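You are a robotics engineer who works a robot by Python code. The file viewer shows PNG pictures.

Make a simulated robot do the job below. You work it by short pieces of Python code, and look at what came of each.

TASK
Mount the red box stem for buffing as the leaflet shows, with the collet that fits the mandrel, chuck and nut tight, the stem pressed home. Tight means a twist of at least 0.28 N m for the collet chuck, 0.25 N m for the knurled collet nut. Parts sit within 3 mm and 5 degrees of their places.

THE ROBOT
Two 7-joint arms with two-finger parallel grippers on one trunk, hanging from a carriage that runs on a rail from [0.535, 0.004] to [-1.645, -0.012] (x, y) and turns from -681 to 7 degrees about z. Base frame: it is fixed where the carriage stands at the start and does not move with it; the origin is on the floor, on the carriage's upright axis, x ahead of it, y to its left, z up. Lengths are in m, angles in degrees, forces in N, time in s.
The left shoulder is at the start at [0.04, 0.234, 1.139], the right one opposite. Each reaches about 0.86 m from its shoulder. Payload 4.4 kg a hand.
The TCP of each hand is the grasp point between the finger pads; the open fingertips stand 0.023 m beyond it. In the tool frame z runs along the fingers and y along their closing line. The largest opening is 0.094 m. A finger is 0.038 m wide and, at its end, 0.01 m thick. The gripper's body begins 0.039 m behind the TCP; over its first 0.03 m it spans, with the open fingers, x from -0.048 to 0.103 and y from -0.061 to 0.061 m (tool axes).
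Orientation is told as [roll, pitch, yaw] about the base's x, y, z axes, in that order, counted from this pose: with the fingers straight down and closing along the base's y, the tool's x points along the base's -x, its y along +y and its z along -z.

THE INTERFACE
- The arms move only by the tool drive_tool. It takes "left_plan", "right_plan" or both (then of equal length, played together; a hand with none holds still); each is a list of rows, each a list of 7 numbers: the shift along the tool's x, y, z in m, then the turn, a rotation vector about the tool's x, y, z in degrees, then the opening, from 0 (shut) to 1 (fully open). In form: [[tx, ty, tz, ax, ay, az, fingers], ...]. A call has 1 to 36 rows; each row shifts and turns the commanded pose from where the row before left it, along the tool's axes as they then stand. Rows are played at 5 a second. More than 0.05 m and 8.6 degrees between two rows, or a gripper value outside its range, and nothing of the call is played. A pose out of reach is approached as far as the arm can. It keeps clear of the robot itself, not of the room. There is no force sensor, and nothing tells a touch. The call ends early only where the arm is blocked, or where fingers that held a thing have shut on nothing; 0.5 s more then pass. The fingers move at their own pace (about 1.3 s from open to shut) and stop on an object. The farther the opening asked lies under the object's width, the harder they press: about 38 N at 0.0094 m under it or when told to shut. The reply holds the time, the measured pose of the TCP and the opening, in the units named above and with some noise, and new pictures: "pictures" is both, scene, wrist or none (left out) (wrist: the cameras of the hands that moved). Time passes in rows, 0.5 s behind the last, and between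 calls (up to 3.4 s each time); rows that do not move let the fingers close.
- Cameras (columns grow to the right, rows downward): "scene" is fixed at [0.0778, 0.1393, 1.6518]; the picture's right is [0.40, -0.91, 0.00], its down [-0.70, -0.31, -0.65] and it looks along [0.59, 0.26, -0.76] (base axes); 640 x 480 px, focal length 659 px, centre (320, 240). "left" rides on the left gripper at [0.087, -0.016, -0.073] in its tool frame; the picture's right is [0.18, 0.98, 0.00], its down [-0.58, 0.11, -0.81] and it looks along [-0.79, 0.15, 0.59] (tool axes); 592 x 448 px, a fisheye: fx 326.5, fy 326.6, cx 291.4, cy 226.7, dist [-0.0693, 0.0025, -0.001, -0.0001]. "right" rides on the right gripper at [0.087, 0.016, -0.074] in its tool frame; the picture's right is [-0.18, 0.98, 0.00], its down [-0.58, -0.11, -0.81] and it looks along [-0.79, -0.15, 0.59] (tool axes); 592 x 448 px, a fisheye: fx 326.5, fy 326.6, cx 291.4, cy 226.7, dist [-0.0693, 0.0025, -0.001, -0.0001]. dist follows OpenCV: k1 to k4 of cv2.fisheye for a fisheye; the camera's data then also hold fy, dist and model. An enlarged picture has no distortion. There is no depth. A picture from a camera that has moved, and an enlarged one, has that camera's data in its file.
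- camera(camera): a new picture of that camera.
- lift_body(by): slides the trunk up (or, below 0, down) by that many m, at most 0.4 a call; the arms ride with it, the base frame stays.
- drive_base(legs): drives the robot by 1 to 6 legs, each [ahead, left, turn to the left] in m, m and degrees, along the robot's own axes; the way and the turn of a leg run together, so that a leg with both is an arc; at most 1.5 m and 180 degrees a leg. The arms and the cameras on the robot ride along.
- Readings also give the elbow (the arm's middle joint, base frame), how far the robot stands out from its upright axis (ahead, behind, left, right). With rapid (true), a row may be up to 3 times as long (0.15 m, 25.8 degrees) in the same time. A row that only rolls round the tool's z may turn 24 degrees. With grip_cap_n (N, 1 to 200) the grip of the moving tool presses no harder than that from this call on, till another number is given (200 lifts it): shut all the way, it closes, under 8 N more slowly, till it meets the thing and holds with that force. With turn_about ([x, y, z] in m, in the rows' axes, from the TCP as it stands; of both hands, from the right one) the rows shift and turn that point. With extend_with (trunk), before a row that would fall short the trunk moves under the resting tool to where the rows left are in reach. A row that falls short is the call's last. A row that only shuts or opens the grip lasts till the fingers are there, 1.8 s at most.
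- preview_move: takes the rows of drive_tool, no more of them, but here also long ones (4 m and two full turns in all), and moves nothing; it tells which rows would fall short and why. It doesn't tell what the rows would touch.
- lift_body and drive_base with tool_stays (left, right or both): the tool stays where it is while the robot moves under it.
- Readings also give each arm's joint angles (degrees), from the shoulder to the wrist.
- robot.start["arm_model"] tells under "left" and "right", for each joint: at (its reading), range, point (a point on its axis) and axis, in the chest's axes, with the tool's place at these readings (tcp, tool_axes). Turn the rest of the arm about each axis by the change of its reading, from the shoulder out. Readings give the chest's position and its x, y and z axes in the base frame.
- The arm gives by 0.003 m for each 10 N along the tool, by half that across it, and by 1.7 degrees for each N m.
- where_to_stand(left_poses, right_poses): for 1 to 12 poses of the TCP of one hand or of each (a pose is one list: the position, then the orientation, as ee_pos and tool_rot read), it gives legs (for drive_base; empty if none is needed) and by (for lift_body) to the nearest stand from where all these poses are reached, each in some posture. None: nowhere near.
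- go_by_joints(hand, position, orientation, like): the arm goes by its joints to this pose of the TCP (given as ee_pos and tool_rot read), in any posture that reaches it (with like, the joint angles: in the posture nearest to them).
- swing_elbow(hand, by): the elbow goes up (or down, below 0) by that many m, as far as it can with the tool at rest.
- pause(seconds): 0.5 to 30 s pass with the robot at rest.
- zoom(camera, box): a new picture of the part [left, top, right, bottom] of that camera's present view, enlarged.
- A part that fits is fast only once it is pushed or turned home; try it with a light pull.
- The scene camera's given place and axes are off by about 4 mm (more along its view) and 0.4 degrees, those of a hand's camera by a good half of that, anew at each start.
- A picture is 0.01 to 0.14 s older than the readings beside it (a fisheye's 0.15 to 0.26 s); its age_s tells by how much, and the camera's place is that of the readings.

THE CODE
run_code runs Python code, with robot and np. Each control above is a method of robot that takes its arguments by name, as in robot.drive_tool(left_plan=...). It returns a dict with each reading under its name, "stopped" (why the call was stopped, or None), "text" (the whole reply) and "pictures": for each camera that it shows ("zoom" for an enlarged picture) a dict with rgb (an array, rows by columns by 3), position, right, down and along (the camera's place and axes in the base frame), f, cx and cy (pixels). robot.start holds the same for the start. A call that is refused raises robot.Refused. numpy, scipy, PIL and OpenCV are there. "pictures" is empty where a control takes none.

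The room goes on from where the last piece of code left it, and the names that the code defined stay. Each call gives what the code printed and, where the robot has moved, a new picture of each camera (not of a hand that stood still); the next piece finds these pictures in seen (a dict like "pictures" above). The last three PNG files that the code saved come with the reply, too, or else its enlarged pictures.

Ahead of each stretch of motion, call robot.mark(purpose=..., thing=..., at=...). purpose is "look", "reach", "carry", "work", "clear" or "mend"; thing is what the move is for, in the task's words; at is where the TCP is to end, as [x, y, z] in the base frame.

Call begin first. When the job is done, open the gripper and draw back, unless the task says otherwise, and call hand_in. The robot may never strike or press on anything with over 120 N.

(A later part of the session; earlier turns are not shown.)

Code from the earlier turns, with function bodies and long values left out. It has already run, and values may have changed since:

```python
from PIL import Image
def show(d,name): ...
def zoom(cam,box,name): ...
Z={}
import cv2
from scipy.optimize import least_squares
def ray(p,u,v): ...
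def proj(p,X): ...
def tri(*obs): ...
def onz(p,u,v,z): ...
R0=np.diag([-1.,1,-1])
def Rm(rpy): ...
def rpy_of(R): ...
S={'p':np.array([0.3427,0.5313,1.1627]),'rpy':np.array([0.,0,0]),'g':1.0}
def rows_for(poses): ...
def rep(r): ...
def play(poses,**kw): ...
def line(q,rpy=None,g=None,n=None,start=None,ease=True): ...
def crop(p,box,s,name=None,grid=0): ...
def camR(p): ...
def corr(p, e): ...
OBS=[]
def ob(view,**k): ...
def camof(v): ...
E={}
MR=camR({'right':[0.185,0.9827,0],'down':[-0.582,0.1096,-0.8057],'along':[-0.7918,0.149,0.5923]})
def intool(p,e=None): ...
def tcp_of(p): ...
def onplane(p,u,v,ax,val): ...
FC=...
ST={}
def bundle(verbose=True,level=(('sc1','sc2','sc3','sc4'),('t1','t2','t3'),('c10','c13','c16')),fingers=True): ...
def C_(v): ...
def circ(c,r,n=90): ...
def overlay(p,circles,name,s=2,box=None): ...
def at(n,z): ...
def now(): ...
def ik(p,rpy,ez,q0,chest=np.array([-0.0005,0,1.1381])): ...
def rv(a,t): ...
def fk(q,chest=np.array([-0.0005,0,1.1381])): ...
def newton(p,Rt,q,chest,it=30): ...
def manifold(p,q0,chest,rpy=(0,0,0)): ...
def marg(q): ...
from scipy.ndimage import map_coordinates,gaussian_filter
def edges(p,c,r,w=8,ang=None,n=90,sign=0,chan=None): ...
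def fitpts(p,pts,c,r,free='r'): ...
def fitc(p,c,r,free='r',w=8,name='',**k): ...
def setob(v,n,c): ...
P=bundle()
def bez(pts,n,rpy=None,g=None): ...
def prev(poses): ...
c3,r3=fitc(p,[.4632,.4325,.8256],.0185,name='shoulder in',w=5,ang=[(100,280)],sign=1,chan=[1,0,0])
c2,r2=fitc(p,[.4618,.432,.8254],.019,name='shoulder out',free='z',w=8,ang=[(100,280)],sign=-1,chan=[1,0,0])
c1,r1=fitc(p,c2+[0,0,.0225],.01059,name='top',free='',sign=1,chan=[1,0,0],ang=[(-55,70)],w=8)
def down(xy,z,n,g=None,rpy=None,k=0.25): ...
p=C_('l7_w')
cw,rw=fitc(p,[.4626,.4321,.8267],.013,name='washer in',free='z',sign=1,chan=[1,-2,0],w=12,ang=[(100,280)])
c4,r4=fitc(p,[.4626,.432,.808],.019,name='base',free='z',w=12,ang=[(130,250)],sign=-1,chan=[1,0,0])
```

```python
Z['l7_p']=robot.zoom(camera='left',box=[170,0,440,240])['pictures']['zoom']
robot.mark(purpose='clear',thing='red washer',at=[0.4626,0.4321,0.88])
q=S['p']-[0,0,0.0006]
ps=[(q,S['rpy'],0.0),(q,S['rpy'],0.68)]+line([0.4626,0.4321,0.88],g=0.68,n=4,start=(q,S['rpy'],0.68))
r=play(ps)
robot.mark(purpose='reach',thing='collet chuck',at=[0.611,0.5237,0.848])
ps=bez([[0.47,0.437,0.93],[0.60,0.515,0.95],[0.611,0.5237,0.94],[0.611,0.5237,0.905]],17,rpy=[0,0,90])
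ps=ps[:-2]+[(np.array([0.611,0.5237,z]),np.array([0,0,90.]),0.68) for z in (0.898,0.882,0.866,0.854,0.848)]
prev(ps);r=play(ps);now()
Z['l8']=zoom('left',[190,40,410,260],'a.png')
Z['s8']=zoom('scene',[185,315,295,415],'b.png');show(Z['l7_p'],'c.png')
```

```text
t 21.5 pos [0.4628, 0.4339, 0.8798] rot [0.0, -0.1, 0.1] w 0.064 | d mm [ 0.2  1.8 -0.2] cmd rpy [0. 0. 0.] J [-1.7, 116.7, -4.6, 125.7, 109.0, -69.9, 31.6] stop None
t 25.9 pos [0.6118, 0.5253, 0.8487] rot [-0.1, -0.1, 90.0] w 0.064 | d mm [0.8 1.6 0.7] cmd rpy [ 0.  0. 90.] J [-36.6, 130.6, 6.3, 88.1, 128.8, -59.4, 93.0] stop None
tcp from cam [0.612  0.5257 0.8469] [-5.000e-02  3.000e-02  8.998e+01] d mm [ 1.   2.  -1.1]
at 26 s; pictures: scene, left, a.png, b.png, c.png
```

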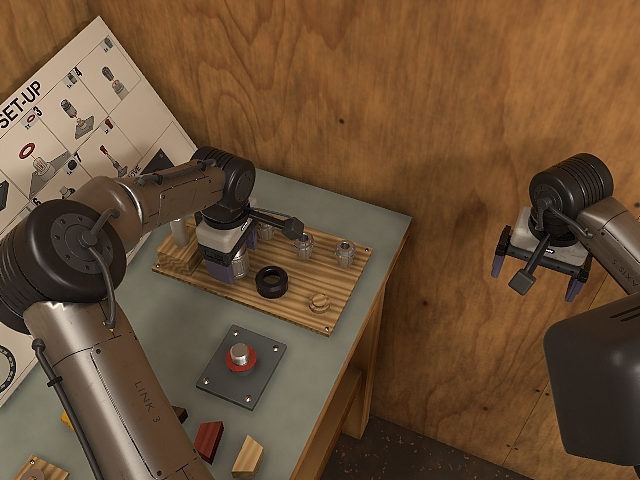

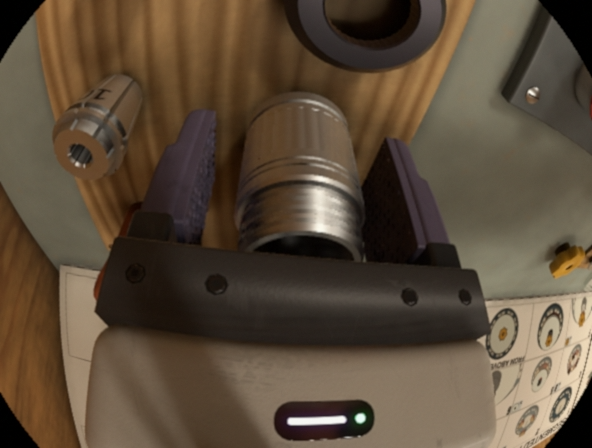

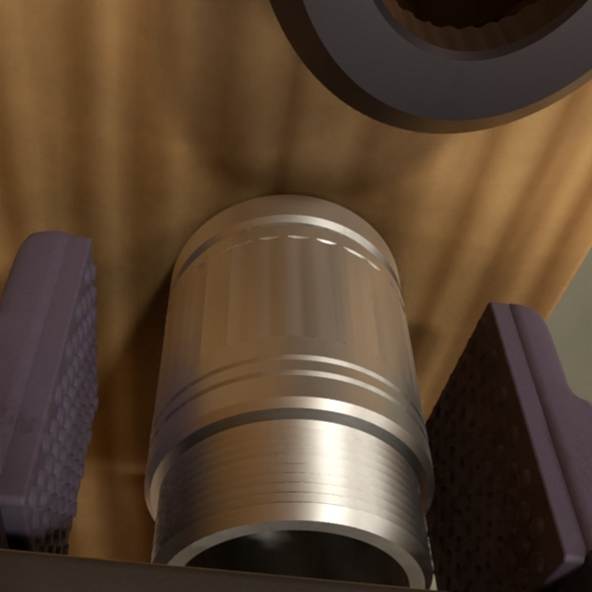

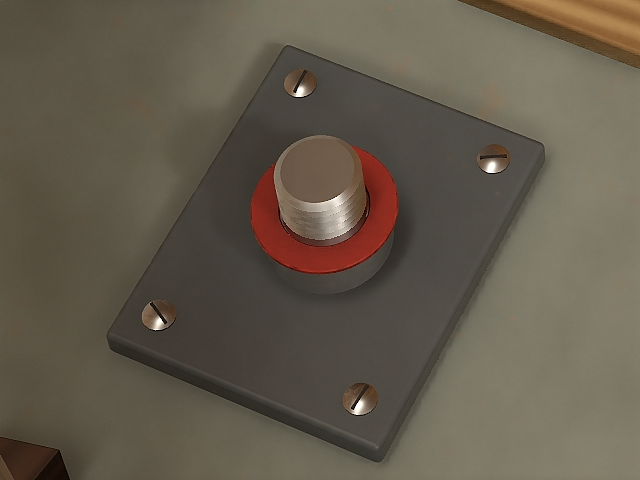

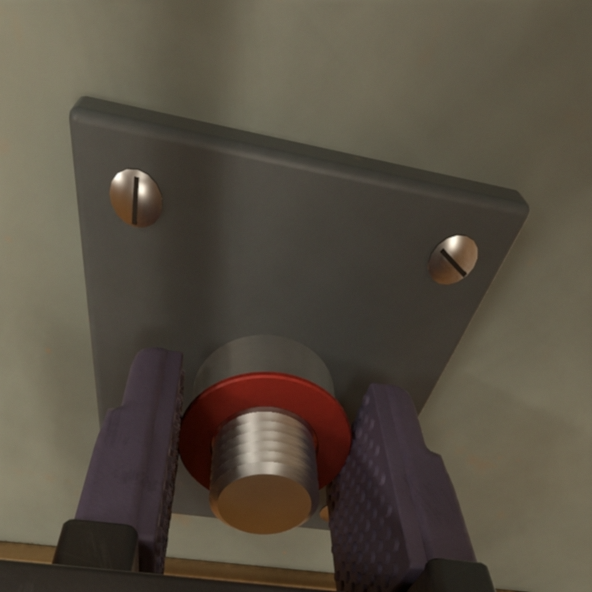

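```python
def H_(v):
    q=intool(Z[v]);
    for k in ('position','right','down','along'): q[k]=R0@q[k]
    return q
def sil(p,c,r,z0,z1,side,w=8,n=20,sign=0,chan=None,r1=None):
    # silhouette edge points of a vertical cylinder (or cone); side=+1/-1
    im=gaussian_filter(p['rgb'].astype(float),(1,1,0))
    if chan is not None: im=(im@np.array(chan,float))[...,None]
    d=p['position'][:2]-np.array(c[:2]);L=np.linalg.norm(d);a=np.arctan2(d[1],d[0])+side*np.arccos(r/L)
    u=np.array([np.cos(a),np.sin(a),0]);rs=np.linspace(r,r if r1 is None else r1,n)
    X=np.array([[c[0],c[1],z] for z in np.linspace(z0,z1,n)])+rs[:,None]*u
    uv=proj(p,X);t=uv[-1]-uv[0];nv=np.array([t[1],-t[0]]);nv/=np.linalg.norm(nv);nv*=np.sign(nv@(proj(p,X[0]+1e-4*u)[0]-uv[0]))
    s=np.arange(-w,w+.01,.25);out=[]
    for q0 in uv:
        q=q0+s[:,None]*nv
        if q.min()<1 or q[:,0].max()>im.shape[1]-2 or q[:,1].max()>im.shape[0]-2: continue
        pr=np.stack([map_coordinates(im[...,k],[q[:,1],q[:,0]],order=1) for k in range(im.shape[2])],1)
        g=np.gradient(gaussian_filter(pr,(2,0)),axis=0);g=np.linalg.norm(g,axis=1) if sign==0 else sign*g.sum(1)
        k=g.argmax()
        if 1<k<len(s)-2: out.append(q[k])
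    return np.array(out)
def silfit(p,c,r,z0,z1,name='',**k):
    az=[]
    for side in (1,-1):
        pts=sil(p,c,r,z0,z1,side,**k);D=np.array([ray(p,*u)[1] for u in pts]);a=np.arctan2(D[:,1],D[:,0]);az.append((np.median(a),np.median(np.abs(a-np.median(a)))))
    m=(az[0][0]+az[1][0])/2;h=abs(az[0][0]-az[1][0])/2;L=r/np.sin(h);L0=np.linalg.norm(p['position'][:2]-np.array(c[:2]))
    cc=p['position'][:2]+L*np.array([np.cos(m),np.sin(m)]);c0=p['position'][:2]+L0*np.array([np.cos(m),np.sin(m)])
    print(name,'axis at given r',cc.round(4),'| at given dist',c0.round(4),'r',round(L0*np.sin(h)*1000,2),'mad mm',[round(a[1]*L0*1000,3) for a in az]);return cc
for v in ['s_a','l_tr','l1_c','l2_n']: silfit(C_(v),P['chuck'],.021,.822,.852,v,w=5)
p=H_('l8')
c,r_=fitc(p,[-.002,.001,.0265],.01635,free='z',w=14,ang=[(130,250)],sign=1,chan=[1,1,1],name='bore')
silfit(p,c,.021,-.025,.005,'sil',w=10)
overlay(p,[(c,.01635),([c[0],c[1],c[2]-.066],.021),([c[0],c[1],c[2]-.017],.021),([c[0],c[1],c[2]-.0015],.019)],'a.png',2)
```

```text
s_a axis at given r [0.5871 0.5064] | at given dist [0.6115 0.524 ] r 22.01 mad mm [np.float64(0.122), np.float64(0.043)]
l_tr axis at given r [0.6206 0.523 ] | at given dist [0.6115 0.5228] r 20.47 mad mm [np.float64(0.58), np.float64(0.317)]
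l1_c axis at given r [0.6035 0.5208] | at given dist [0.6116 0.5237] r 21.75 mad mm [np.float64(0.07), np.float64(0.534)]
l2_n axis at given r [0.607  0.5169] | at given dist [0.6115 0.524 ] r 21.96 mad mm [np.float64(0.077), np.float64(0.03)]
bore c [-0.0004  0.0016  0.026 ] r mm 16.35 med 0.002 n 30
sil axis at given r [-0.0045  0.0007] | at given dist [-0.0004  0.0016] r 22.06 mad mm [np.float64(0.02), np.float64(0.018)]
at 26 s; pictures: a.png
```

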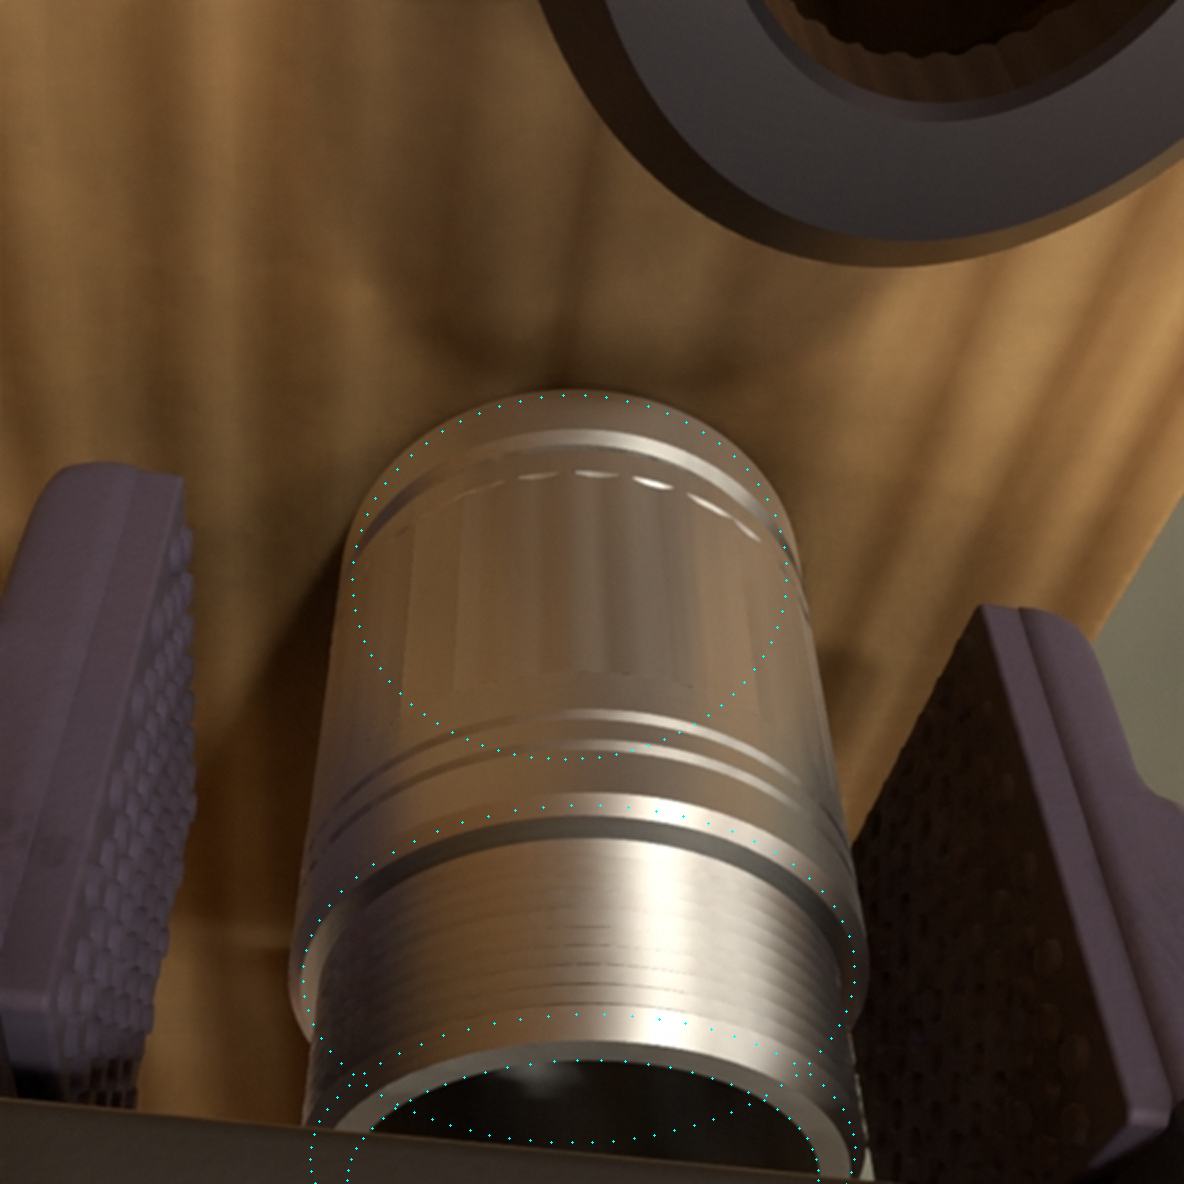

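```python
Z['l8_c']=zoom('left',[40,60,160,190],'a.png')
Z['l8_s']=zoom('left',[500,60,570,130],'b.png')
Image.fromarray(np.vstack([np.hstack([crop(Z['l6_p'],[116,86,216,186],4),crop(Z['l6_p'],[416,150,516,250],4)]),np.hstack([crop(Z['l7_p'],[86,148,186,248],4),crop(Z['l7_p'],[404,210,504,310],4)])])).save('c.png')
```

```text
at 26 s; pictures: a.png, b.png, c.png
```

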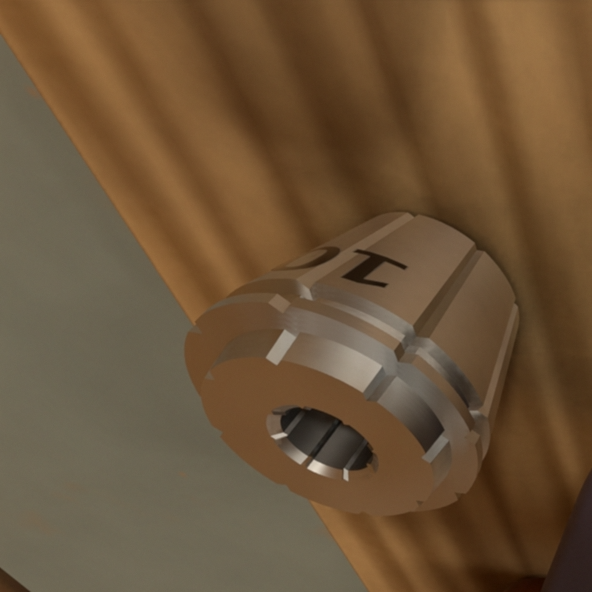

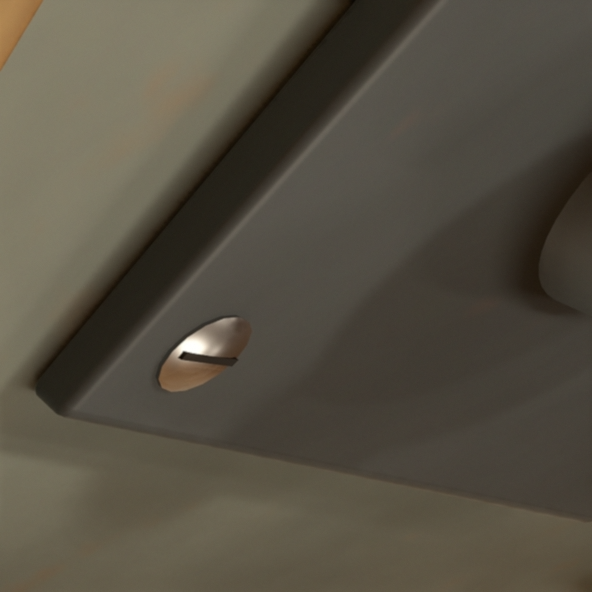

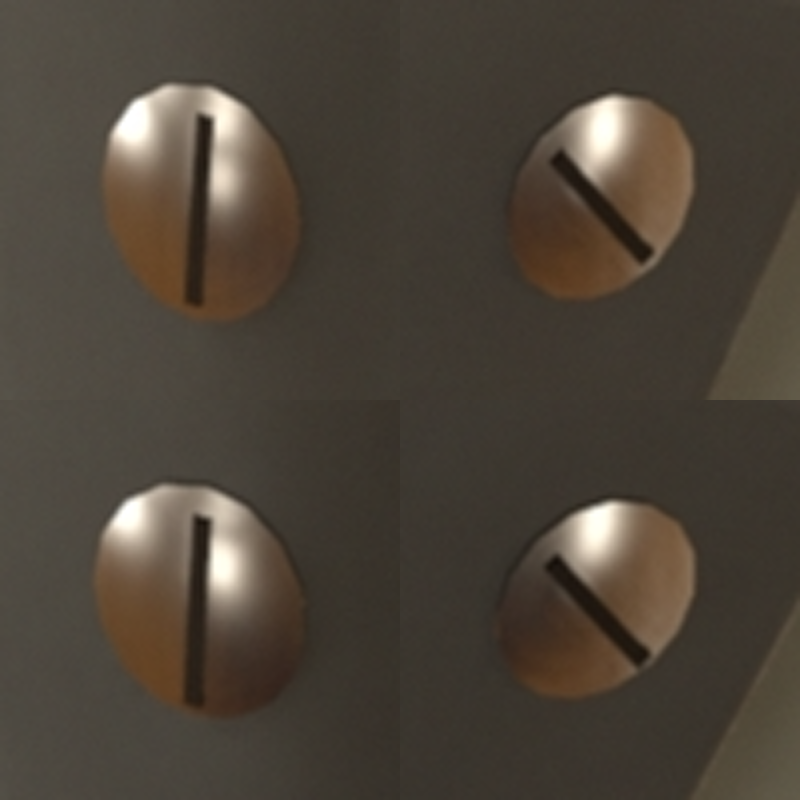

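```python
import inspect
ob('l6_p',sc3=(116+199.5/4-.375,86+210/4-.375),sc4=(416+202/4-.375,150+207/4-.375),t1=(27,546))
ob('l7_p',sc3=(86+198/4-.375,148+212/4-.375),sc4=(404+198/4-.375,210+212/4-.375))
ob('l8_s',sc1=(208.5,359));ob('l8_c',c10=(322,442));ob('l4_w',t1=(148,179.5))
setob('l6_w','top',np.array([0.4625,0.432,0.8462]));setob('l6_w','top',c1)
c,_=fitc(C_('l7_p'),[.4625,.4322,.8463],.01059,free='z',w=5,name='l7 top');setob('l7_p','top',c)
c,_=fitc(C_('l4_w'),P['wash'],.01325,free='z',sign=1,chan=[1,-1,0]);setob('l4_w','wash',c)
OBS.append(('l8','chuck',proj(H_('l8'),fitc(H_('l8'),[-.0004,.0016,.026],.01635,free='z',w=4,ang=[(130,250)],sign=1,chan=[1,1,1])[0])[0]))
def bundle(verbose=True,level=(('sc1','sc2','sc3','sc4'),('t1','t2','t3'),('c10','c13','c16')),fingers=True):
    names=sorted({n for _,n,_ in OBS});cams=['scene','left','right']
    stations=sorted({tuple(Z[v]['position']) for v,_,_ in OBS if camof(v)=='left'})
    X0=[tri(*[(Z[v],*uv) for v,m,uv in OBS if m==n])[0] for n in names]
    x0=np.concatenate([np.zeros(18),np.ravel(X0),np.zeros(6*len(stations)),[0.0186,0.0473,0.023]])
    sig={'scene':[.004,.004,.008]+[np.radians(.4)]*3,'left':[.002,.002,.003]+[np.radians(.25)]*3,'right':[.002,.002,.003]+[np.radians(.25)]*3}
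    k0=18+3*len(names)
    def f(x):
        res=[];P=x[18:k0].reshape(-1,3);cache={}
        for v,n,uv in OBS:
            if v not in cache:
                i=cams.index(camof(v));e=x[6*i:6*i+6].copy()
                if i==1: j=stations.index(tuple(Z[v]['position']));e=e+x[k0+6*j:k0+6*j+6]
                cache[v]=corr(Z[v],e)
            res+=list((proj(cache[v],P[names.index(n)])[0]-uv)/1.0)
        for i,c in enumerate(cams): res+=list(x[6*i:6*i+6]/sig[c])
        res+=list((x[k0:-3].reshape(-1,6)/([.0006]*3+[np.radians(.06)]*3)).ravel())
        for g in level:
            zz=np.array([P[names.index(n),2] for n in g]);res+=list((zz-zz.mean())/0.0002)
        res+=list((x[-3:]-[0.0188,0.0473,0.023])/[.0005,.0004,.0004])
        if fingers:
            for v,uv,sx,sy in FC: res+=list((proj(intool(Z[v],x[6:12]),[sx*x[-3],sy*x[-2],x[-1]])[0]-uv)/2)
        return np.array(res)
    s=least_squares(f,x0,x_scale=0.001);s=least_squares(f,s.x,x_scale=0.001,loss='soft_l1',f_scale=2,max_nfev=15)
    C=np.sqrt(np.diag(np.linalg.inv(s.jac.T@s.jac)))
    for i,c in enumerate(cams):
        E[c]=s.x[6*i:6*i+6]; print(c,(E[c][:3]*1000).round(1),np.degrees(E[c][3:]).round(2),'+-',(C[6*i:6*i+3]*1000).round(1),np.degrees(C[6*i+3:6*i+6]).round(2))
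    print('left cam shift in tool',(MR@E['left'][:3]*1000).round(2))
    for j,st in enumerate(stations): ST[st]=s.x[k0+6*j:k0+6*j+6]; print(' st',np.array(st),(ST[st][:3]*1000).round(2),np.degrees(ST[st][3:]).round(2))
    P={n:s.x[18+3*i:21+3*i] for i,n in enumerate(names)}
    if verbose:
        for i,n in enumerate(names): print(n,P[n].round(4),(C[18+3*i:21+3*i]*1000).round(1))
    rr=s.fun[:2*len(OBS)].reshape(-1,2);print('fing',s.x[-3:],s.fun[-8:].round(1),'rms',np.sqrt((rr**2).mean()),[(v,n,r.round(1)) for (v,n,_),r in zip(OBS,rr) if np.abs(r).max()>2])
    return P
print((MR@E['left'][:3]*1000).round(2))
P=bundle()
p=H_('l8')
c,r_=fitc(p,[-.0004,.0016,.026],.01635,free='z',w=8,ang=[(130,250)],sign=1,chan=[1,1,1],name='bore')
silfit(p,c,.022,-.025,.005,'sil',w=10)
```

```text
l7 top c [0.4622 0.4321 0.8464] r mm 10.59 med 0.015 n 90
 c [0.6044 0.3729 0.8188] r mm 13.25 med 0.07 n 90
 c [-0.0005  0.0015  0.0261] r mm 16.35 med 0.002 n 30
[-1.44 -1.52 -1.81]
scene [0.3 2.  8.2] [-0.28 -0.13 -0.28] +- [2.3 2.5 1.8] [0.14 0.13 0.12]
left [-1.8  2.6 -1.2] [ 0.13 -0.13  0.15] +- [0.3 0.4 0.7] [0.09 0.09 0.09]
right [-0.7  0.9  0.3] [-0.04 -0.03  0.01] +- [1.2 1.5 1.6] [0.2  0.16 0.17]
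left cam shift in tool [-0.94 -1.67 -2.82]
 st [0.2558 0.5157 1.2367] [ 0.15  0.08 -0.06] [-0.    0.03 -0.03]
 st [0.3743 0.4167 0.9183] [0.2  0.35 0.45] [-0.01  0.01 -0.01]
 st [0.3744 0.4415 1.1139] [-0.05 -0.23 -0.37] [ 0.01 -0.03 -0.01]
 st [0.3746 0.4172 0.9475] [0.36 0.54 0.21] [-0.01  0.03  0.01]
 st [0.504  0.3622 0.9469] [-0.51 -0.63  0.27] [ 0.02 -0.01 -0.01]
 st [0.5057 0.3622 0.9458] [-0.12 -0.3   0.32] [ 0.01 -0.02  0.02]
 st [0.5166 0.3561 0.9098] [ 0.49 -0.5  -0.61] [ 0.01 -0.    0.02]
 st [0.6275 0.4385 0.9205] [-0.15  0.29 -0.87] [ 0.    0.01 -0.01]
c10 [0.6932 0.5115 0.8481] [0.7 0.6 0.8]
c13 [0.6947 0.3708 0.8481] [0.7 0.5 0.9]
c16 [0.6825 0.438  0.8481] [0.7 0.5 0.8]
chuck [0.6107 0.5241 0.8746] [0.5 0.4 0.7]
man [0.5988 0.609  0.9441] [1.3 0.9 1.5]
nut [0.6039 0.4552 0.8324] [0.6 0.4 0.9]
sc1 [0.5053 0.4658 0.8099] [0.5 0.3 0.8]
sc2 [0.5061 0.3997 0.8098] [0.5 0.4 0.8]
sc3 [0.4198 0.399  0.8098] [0.5 0.4 0.8]
sc4 [0.4193 0.4654 0.8098] [0.5 0.4 0.8]
stem [0.6847 0.5991 0.872 ] [1.9 1.3 2. ]
t1 [0.567  0.3459 0.8092] [0.5 0.4 0.9]
t2 [0.7318 0.347  0.8091] [1.  0.8 0.9]
t3 [0.5647 0.6409 0.8092] [0.7 0.7 0.9]
top [0.4627 0.4324 0.8467] [0.5 0.3 0.8]
wash [0.6031 0.3731 0.8194] [0.6 0.4 0.8]
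fing [0.01878202 0.04771413 0.02308438] [ 0.3 -0.1 -0.1 -1.5  0.   0.4 -0.9  1.7] rms 0.43571466227212363 []
bore c [-0.0011  0.0015  0.0269] r mm 16.35 med 0.001 n 30
sil axis at given r [-0.0014  0.0014] | at given dist [-0.0011  0.0015] r 22.08 mad mm [np.float64(0.006), np.float64(0.019)]
at 26 s; pictures: none, as the robot has not moved
```

```python
S['p']=np.array([0.6121,0.5253,0.8477])
q=np.array([0.6107,0.5241,0.8477])
r=play([(q,S['rpy'],0.58),(q,S['rpy'],0.0)],grip_cap_n=28);now()
Z['l9']=zoom('left',[190,40,410,260],'a.png')
p=H_('l9')
c,r_=fitc(p,[0,0,.027],.01635,free='z',w=12,ang=[(130,250)],sign=1,chan=[1,1,1],name='bore')
silfit(p,c,.022,-.025,.005,'sil',w=6)
```

```text
t 27.6 pos [0.6106, 0.5262, 0.8488] rot [-0.1, -0.1, 90.0] w 0.044 | d mm [-0.1  2.1  1.1] cmd rpy [ 0.  0. 90.] J [-36.3, 130.6, 6.1, 88.6, 128.6, -59.3, 93.4] stop None
tcp from cam [0.6105 0.5243 0.8492] [-1.000e-02 -1.000e-01  8.993e+01] d mm [-0.2  0.2  1.5]
bore c [-0.0005  0.      0.0274] r mm 16.35 med 0.003 n 29
sil axis at given r [-0.0011 -0.0002] | at given dist [-0.0004 -0.0001] r 22.16 mad mm [np.float64(0.06), np.float64(0.04)]
at 28 s; pictures: scene, left, a.png
```

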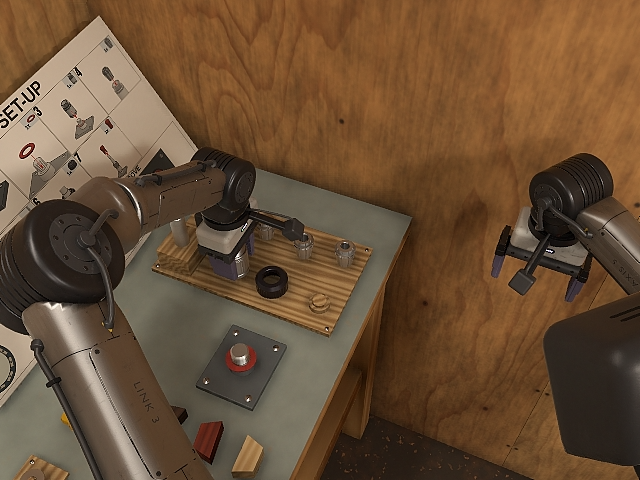

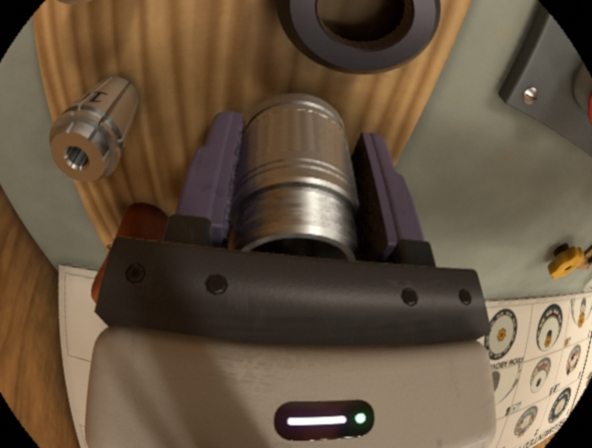

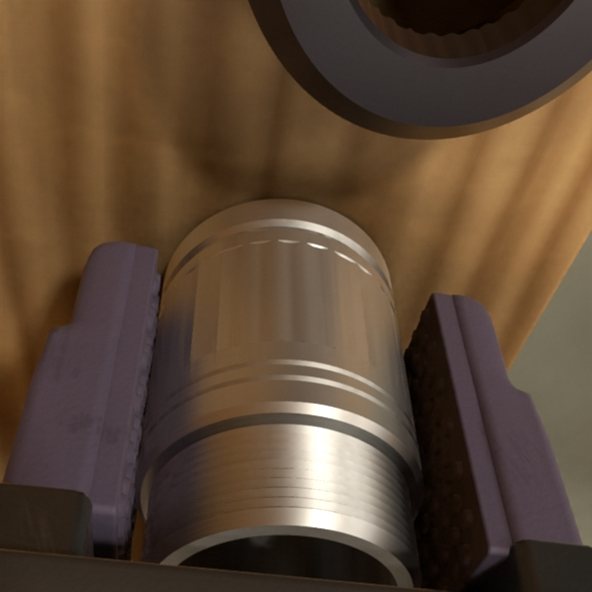

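```python
robot.mark(purpose='carry',thing='collet chuck',at=[0.4627,0.4324,0.872])
S['p']=np.array([0.6106,0.5247,0.8480])
ps=bez([[0.6106,0.5247,0.91],[0.57,0.50,0.925],[0.4624,0.4328,0.935],[0.4624,0.4328,0.893]],13,rpy=[0,0,125]);prev(ps)
r=play(ps);now();print([l for l in r['text'].split('\n') if 'allow' in l])
Z['l10']=zoom('left',[190,20,410,260],'a.png')
Z['l10_z']=zoom('left',[235,30,345,130],'b.png')
Z['s10']=zoom('scene',[185,300,295,400],'c.png')
```

```text
t 31.0 pos [0.4711, 0.4377, 0.9085] rot [-3.8, 0.0, 125.1] w 0.0513 | d mm [ 8.7  4.9 15.5] cmd rpy [  0.   0. 125.] J [-2.8, 135.5, -12.0, 125.6, 121.0, -53.2, 147.8] stop None
tcp from cam [0.4731 0.4381 0.9091] [-3.8900e+00 -5.0000e-02  1.2516e+02] d mm [10.7  5.3 16.1]
["left joints allow a turn about the tool's z of: [330.0, -30.0]"]
at 31 s; pictures: scene, right, left, a.png, b.png, c.png
```

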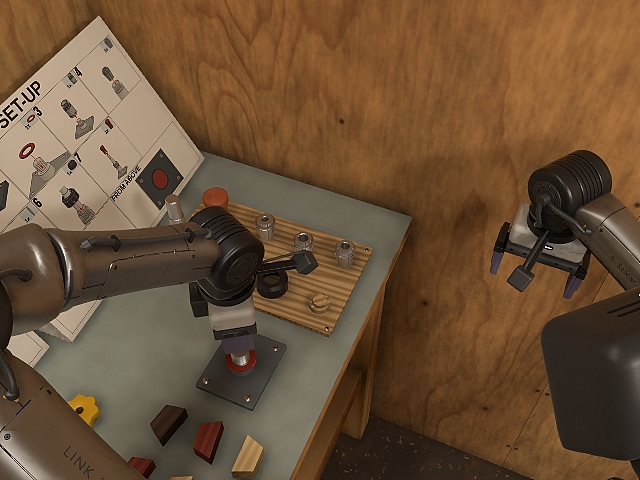

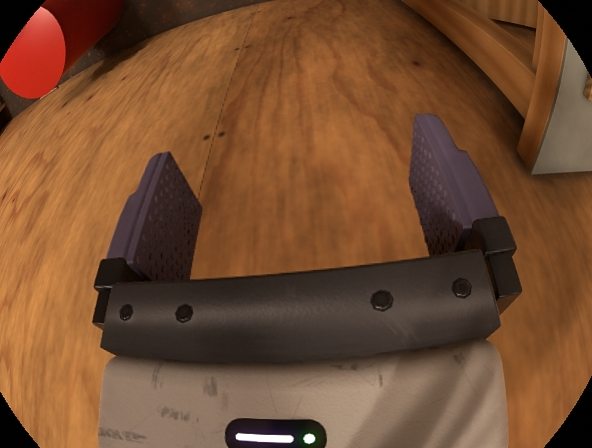

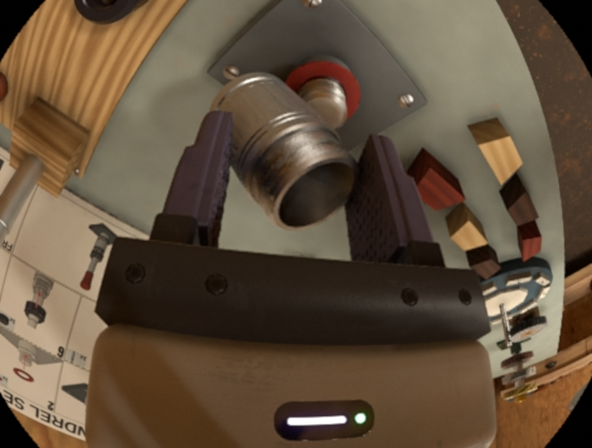

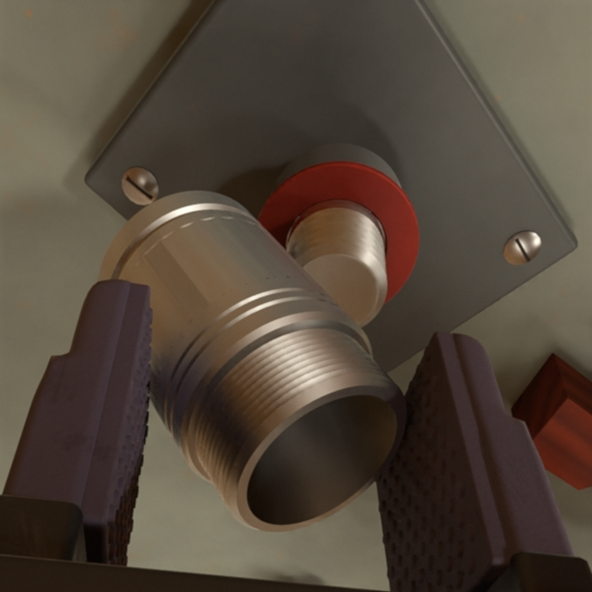

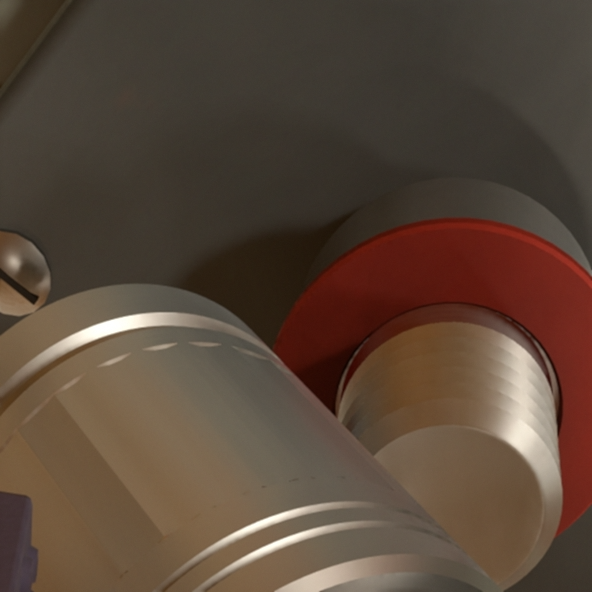

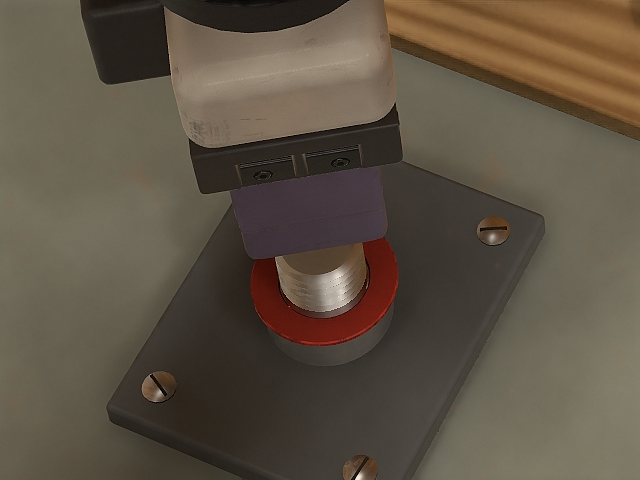

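```python
print(r['text'])
Z['l10_t']=zoom('left',[0,0,190,200],'a.png')
Z['l10_c']=zoom('left',[200,55,380,235],'b.png')
Z['s10_t']=zoom('scene',[150,180,380,360],'c.png')
print(proj(C_('l10_t'),at('chuck',.81)))
```

```text
time_s: 31.0
left_ee_pos: [0.4711, 0.4377, 0.9085]
left_tool_rot: [-3.8, 0.0, 125.1]
left_grip_width: 0.0513
left_joint angles: [-2.8, 135.5, -12.0, 125.6, 121.0, -53.2, 147.8]
left_elbow: [0.1888, 0.5022, 1.2398]
right_ee_pos: [0.7261, 0.0944, 0.9038]
right_tool_rot: [0.2, -0.2, 0.1]
right_grip_width: 0.0941
right_joint angles: [94.5, -7.4, -81.0, 47.8, -92.3, 99.2, -124.6]
right_elbow: [0.5154, -0.1538, 1.0124]
left joints allow a turn about the tool's z of: [330.0, -30.0]
trunk travel left (down, up): [-0.356, 0.414]
robot x, y, heading: [0.1112, 0.0001, -0.1]
stands out: [0.671, 0.094, 0.584, 0.296]
chest position: [0.1115, 0.005, 0.9772]
chest axes: [[1.0, 0.0012, 0.0031], [-0.0012, 1.0, 0.0028], [-0.0031, -0.0028, 1.0]]
[[332.57718288 389.83918076]]
at 31 s; pictures: a.png, b.png, c.png
```

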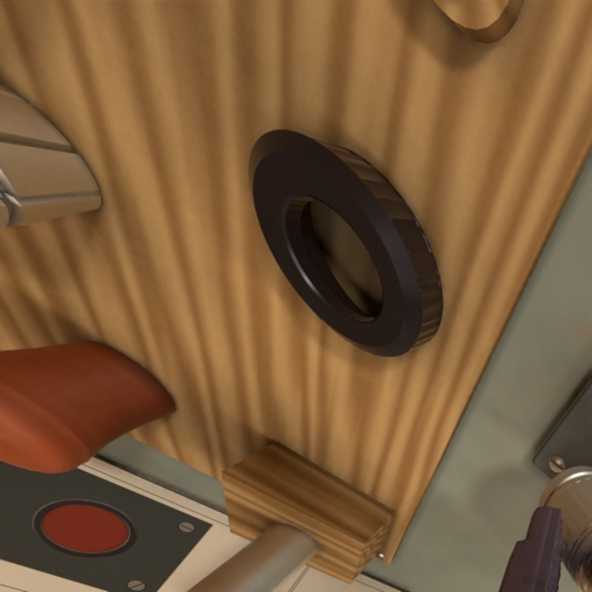

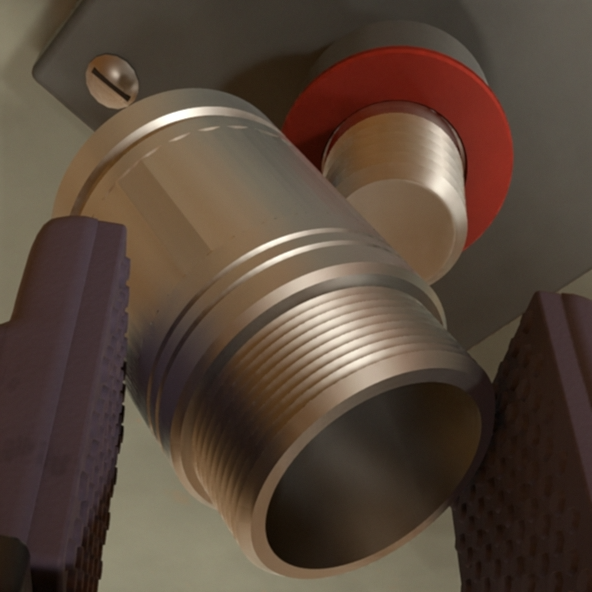

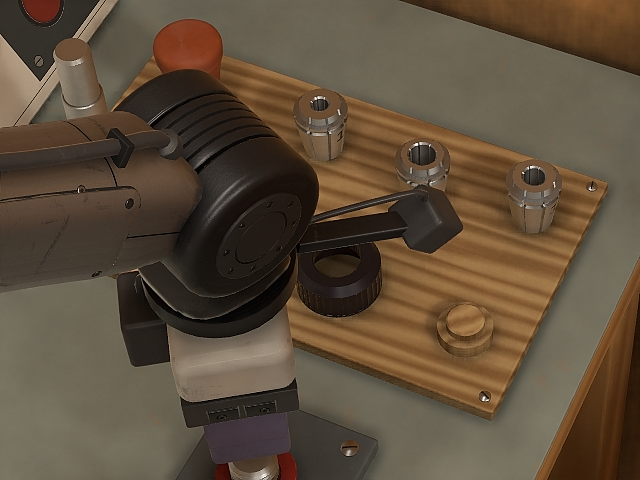

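```python
def basis(n):
    n=np.array(n,float);n/=np.linalg.norm(n);a=np.cross([0,1,0],n);a/=np.linalg.norm(a);return a,np.cross(n,a),n
def fit3(p,pts,c,n,r):
    o=np.array(p['position']);D=np.array([ray(p,*u)[1] for u in pts])
    def f(x):
        nn=np.r_[x[3:5],1];nn=nn/np.linalg.norm(nn);X=o+D*(((x[:3]-o)@nn)/(D@nn))[:,None];return (np.linalg.norm(X-x[:3],axis=1)-r)*1000
    s=least_squares(f,np.r_[c,np.array(n[:2])/n[2]],loss='cauchy',f_scale=.2,x_scale=[.001]*3+[.05]*2);nn=np.r_[s.x[3:],1]
    return s.x[:3],nn/np.linalg.norm(nn),np.median(np.abs(s.fun))
def circ3(c,n,r,k=72):
    a,b,n=basis(n);t=np.linspace(0,2*np.pi,k)[:,None];return c+r*(np.cos(t)*a+np.sin(t)*b)
def ov3(p,sets,name,s=2):
    c=crop(p['rgb'],[0,0,p['rgb'].shape[1],p['rgb'].shape[0]],s).copy()
    for X in sets:
        for u,v in (proj(p,X)+.5)*s-.5: cv2.circle(c,(int(round(u)),int(round(v))),1,(0,255,255),-1)
    Image.fromarray(c).save(name)
p=C_('l10_c')
pts=[(266,530),(274,492),(300,450),(345,409),(400,385),(440,384),(470,398),(482,425),(474,460),(445,503),(400,540),(350,563),(310,568),(280,558)]
c,n,e=fit3(p,pts,[.47,.435,.90],[-.3,-.2,1],.01635);print(c,n,e,np.degrees(np.arccos(n[2])))
bot=circ3(c-n*.066,n,.022);print('bottom centre',c-n*.066,'lowest',bot[bot[:,2].argmin()],'nearest to spindle axis',bot[np.linalg.norm(bot[:,:2]-P['top'][:2],axis=1).argmin()])
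ov3(p,[circ3(c,n,.01635),circ3(c-n*.017,n,.022),bot,circ(P['top'],.0106),circ(at('top',.826),.022)],'a.png')
print(tcp_of(Z['l10_c']))
```

```text
[0.4650401  0.43405784 0.90379129] [-0.367303   -0.35638984  0.85911279] 0.07531714234443841 30.782887112729142
bottom centre [0.4892821  0.45757957 0.84708985] lowest [0.47524657 0.44491643 0.83583602] nearest to spindle axis [0.47524657 0.44491643 0.83583602]
(array([0.47310441, 0.43805035, 0.90908209]), array([[ 5.75850407e-01, -8.15702024e-01,  5.50137934e-02],
       [-8.17554671e-01, -5.74477597e-01,  3.97473367e-02],
       [-8.17791161e-04, -6.78653037e-02, -9.97694157e-01]]))
at 31 s; pictures: a.png
```

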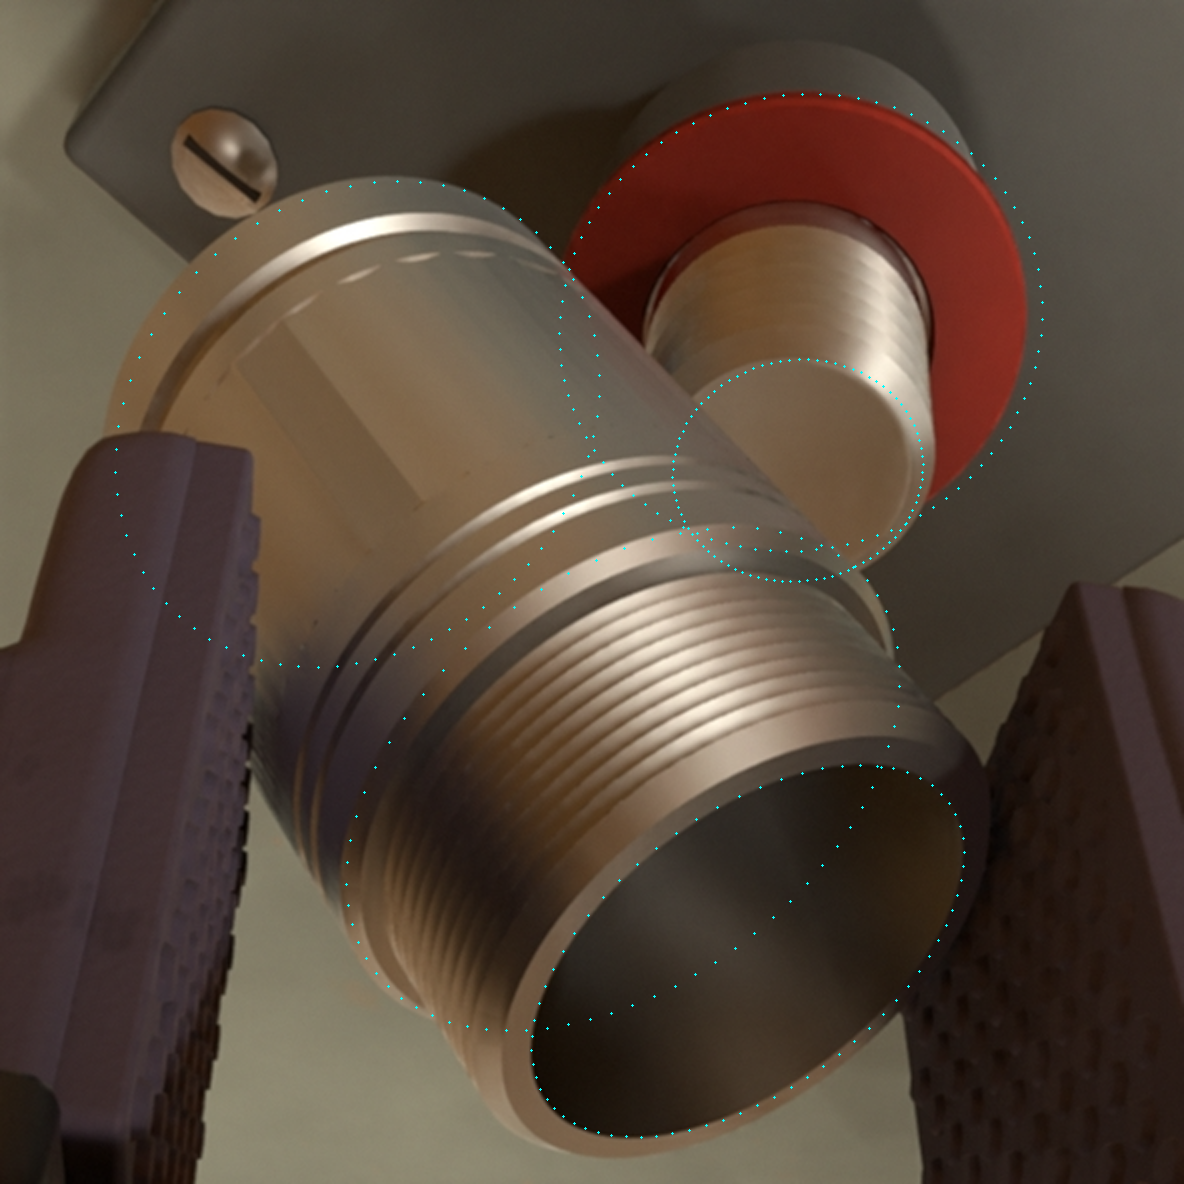

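```python
robot.mark(purpose='mend',thing='collet chuck',at=[0.474,0.439,0.911])
r=play(line([0.474,0.4392,0.911],n=4),grip_cap_n=200);now();print(r['text'])
Z['l11_c']=zoom('left',[200,55,380,235],'a.png')
```

```text
t 32.4 pos [0.4757, 0.4402, 0.9149] rot [-1.9, 0.0, 125.1] w 0.0457 | d mm [1.7 1.  3.9] cmd rpy [  0.   0. 125.] J [-3.2, 134.7, -10.6, 122.8, 123.7, -56.6, 145.1] stop None
tcp from cam [0.4771 0.44   0.9163] [-1.9800e+00 -7.0000e-02  1.2509e+02] d mm [3.1 0.8 5.3]
time_s: 32.4
left_ee_pos: [0.4757, 0.4402, 0.9149]
left_tool_rot: [-1.9, 0.0, 125.1]
left_grip_width: 0.0457
left_joint angles: [-3.2, 134.7, -10.6, 122.8, 123.7, -56.6, 145.1]
left_elbow: [0.1913, 0.5049, 1.2375]
right_ee_pos: [0.7239, 0.093, 0.9024]
right_tool_rot: [0.1, -0.1, 0.1]
right_grip_width: 0.0941
right_joint angles: [94.6, -7.5, -81.0, 47.7, -92.3, 99.2, -124.6]
right_elbow: [0.5139, -0.1546, 1.0131]
left joints allow a turn about the tool's z of: [330.0, -40.0]
trunk travel left (down, up): [-0.356, 0.414]
robot x, y, heading: [0.1112, 0.0001, -0.1]
stands out: [0.669, 0.094, 0.585, 0.298]
chest position: [0.1107, 0.0007, 0.9791]
chest axes: [[1.0, 0.0012, 0.0012], [-0.0012, 1.0, 0.0009], [-0.0012, -0.0009, 1.0]]
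at 32 s; pictures: scene, left, a.png
```

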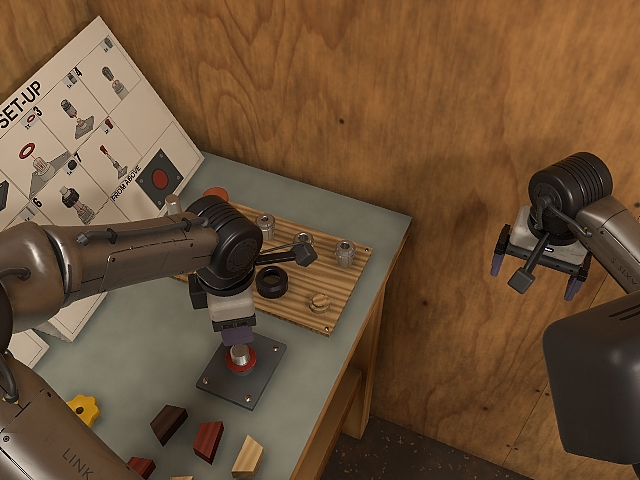

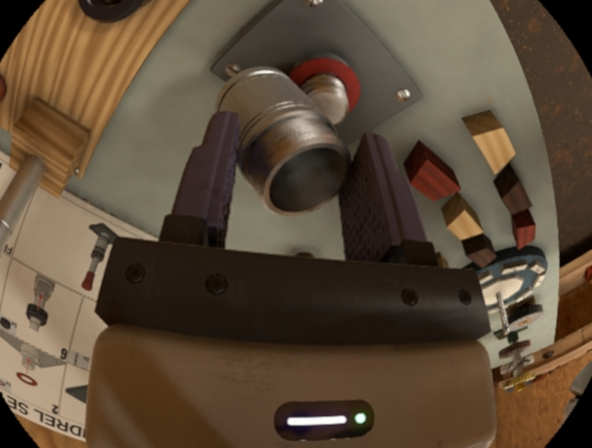

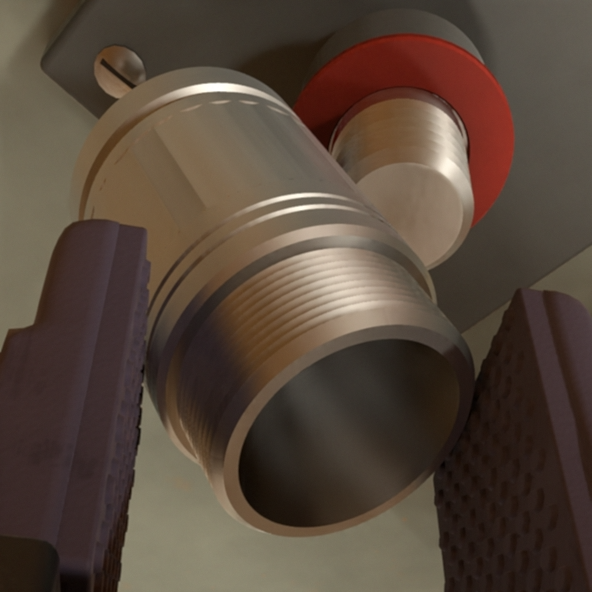

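```python
p=C_('l11_c')
pts=[(239,480),(250,436),(280,393),(325,358),(375,340),(415,342),(448,360),(460,392),(452,435),(422,478),(380,510),(330,526),(285,524),(252,508)]
c,n,e=fit3(p,pts,[.47,.435,.90],[-.3,-.2,1],.01635);print(c,n,e,np.degrees(np.arccos(n[2])))
bot=circ3(c-n*.066,n,.022);print('bottom centre',c-n*.066,'lowest',bot[bot[:,2].argmin()])
ov3(p,[circ3(c,n,.01635),circ3(c-n*.017,n,.022),circ3(c-n*.002,n,.02),bot,circ(P['top'],.0106),circ(at('top',.826),.022)],'a.png')
t,R=tcp_of(Z['l11_c']);RH=R@R0
print('in hand',RH.T@(c-t),RH.T@n)
rim=(circ3(c-n*.002,n,.02)-t)@RH;print('right contact',rim[rim[:,1].argmax()])
sh=(circ3(c-n*.017,n,.022)-t)@RH;print('left shoulder',sh[sh[:,1].argmin()])
t,R=tcp_of(Z['l10_c']);RH=R@R0;c0=np.array([0.4650401,0.43405784,0.90379129]);n0=np.array([-0.367303,-0.35638984,0.85911279])
print('before',RH.T@(c0-t),RH.T@n0)
rim=(circ3(c0-n0*.002,n0,.02)-t)@RH;print('right contact',rim[rim[:,1].argmax()])
sh=(circ3(c0-n0*.017,n0,.022)-t)@RH;print('left shoulder',sh[sh[:,1].argmin()])
Z['s11']=zoom('scene',[185,290,295,390],'b.png')
```

```text
[0.47105922 0.43785658 0.90402016] [-0.2583351  -0.3270516   0.90901058] 0.09328565567275418 24.631023380947497
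bottom centre [0.48810934 0.45944199 0.84402546] lowest [0.47546123 0.44395093 0.83485745]
in hand [ 0.00171545  0.00663703 -0.01206556] [-0.11801522  0.36773318  0.92241244]
right contact [ 0.00225069  0.0244907  -0.02128293]
left shoulder [ 0.00242667 -0.02007137 -0.0197568 ]
before [ 0.00137542  0.00923074 -0.00467626] [-0.07915402  0.44604383  0.89150409]
right contact [ 0.002985    0.02622896 -0.01528143]
left shoulder [ 0.0020937  -0.01804107 -0.01003656]
at 32 s; pictures: a.png, b.png
```

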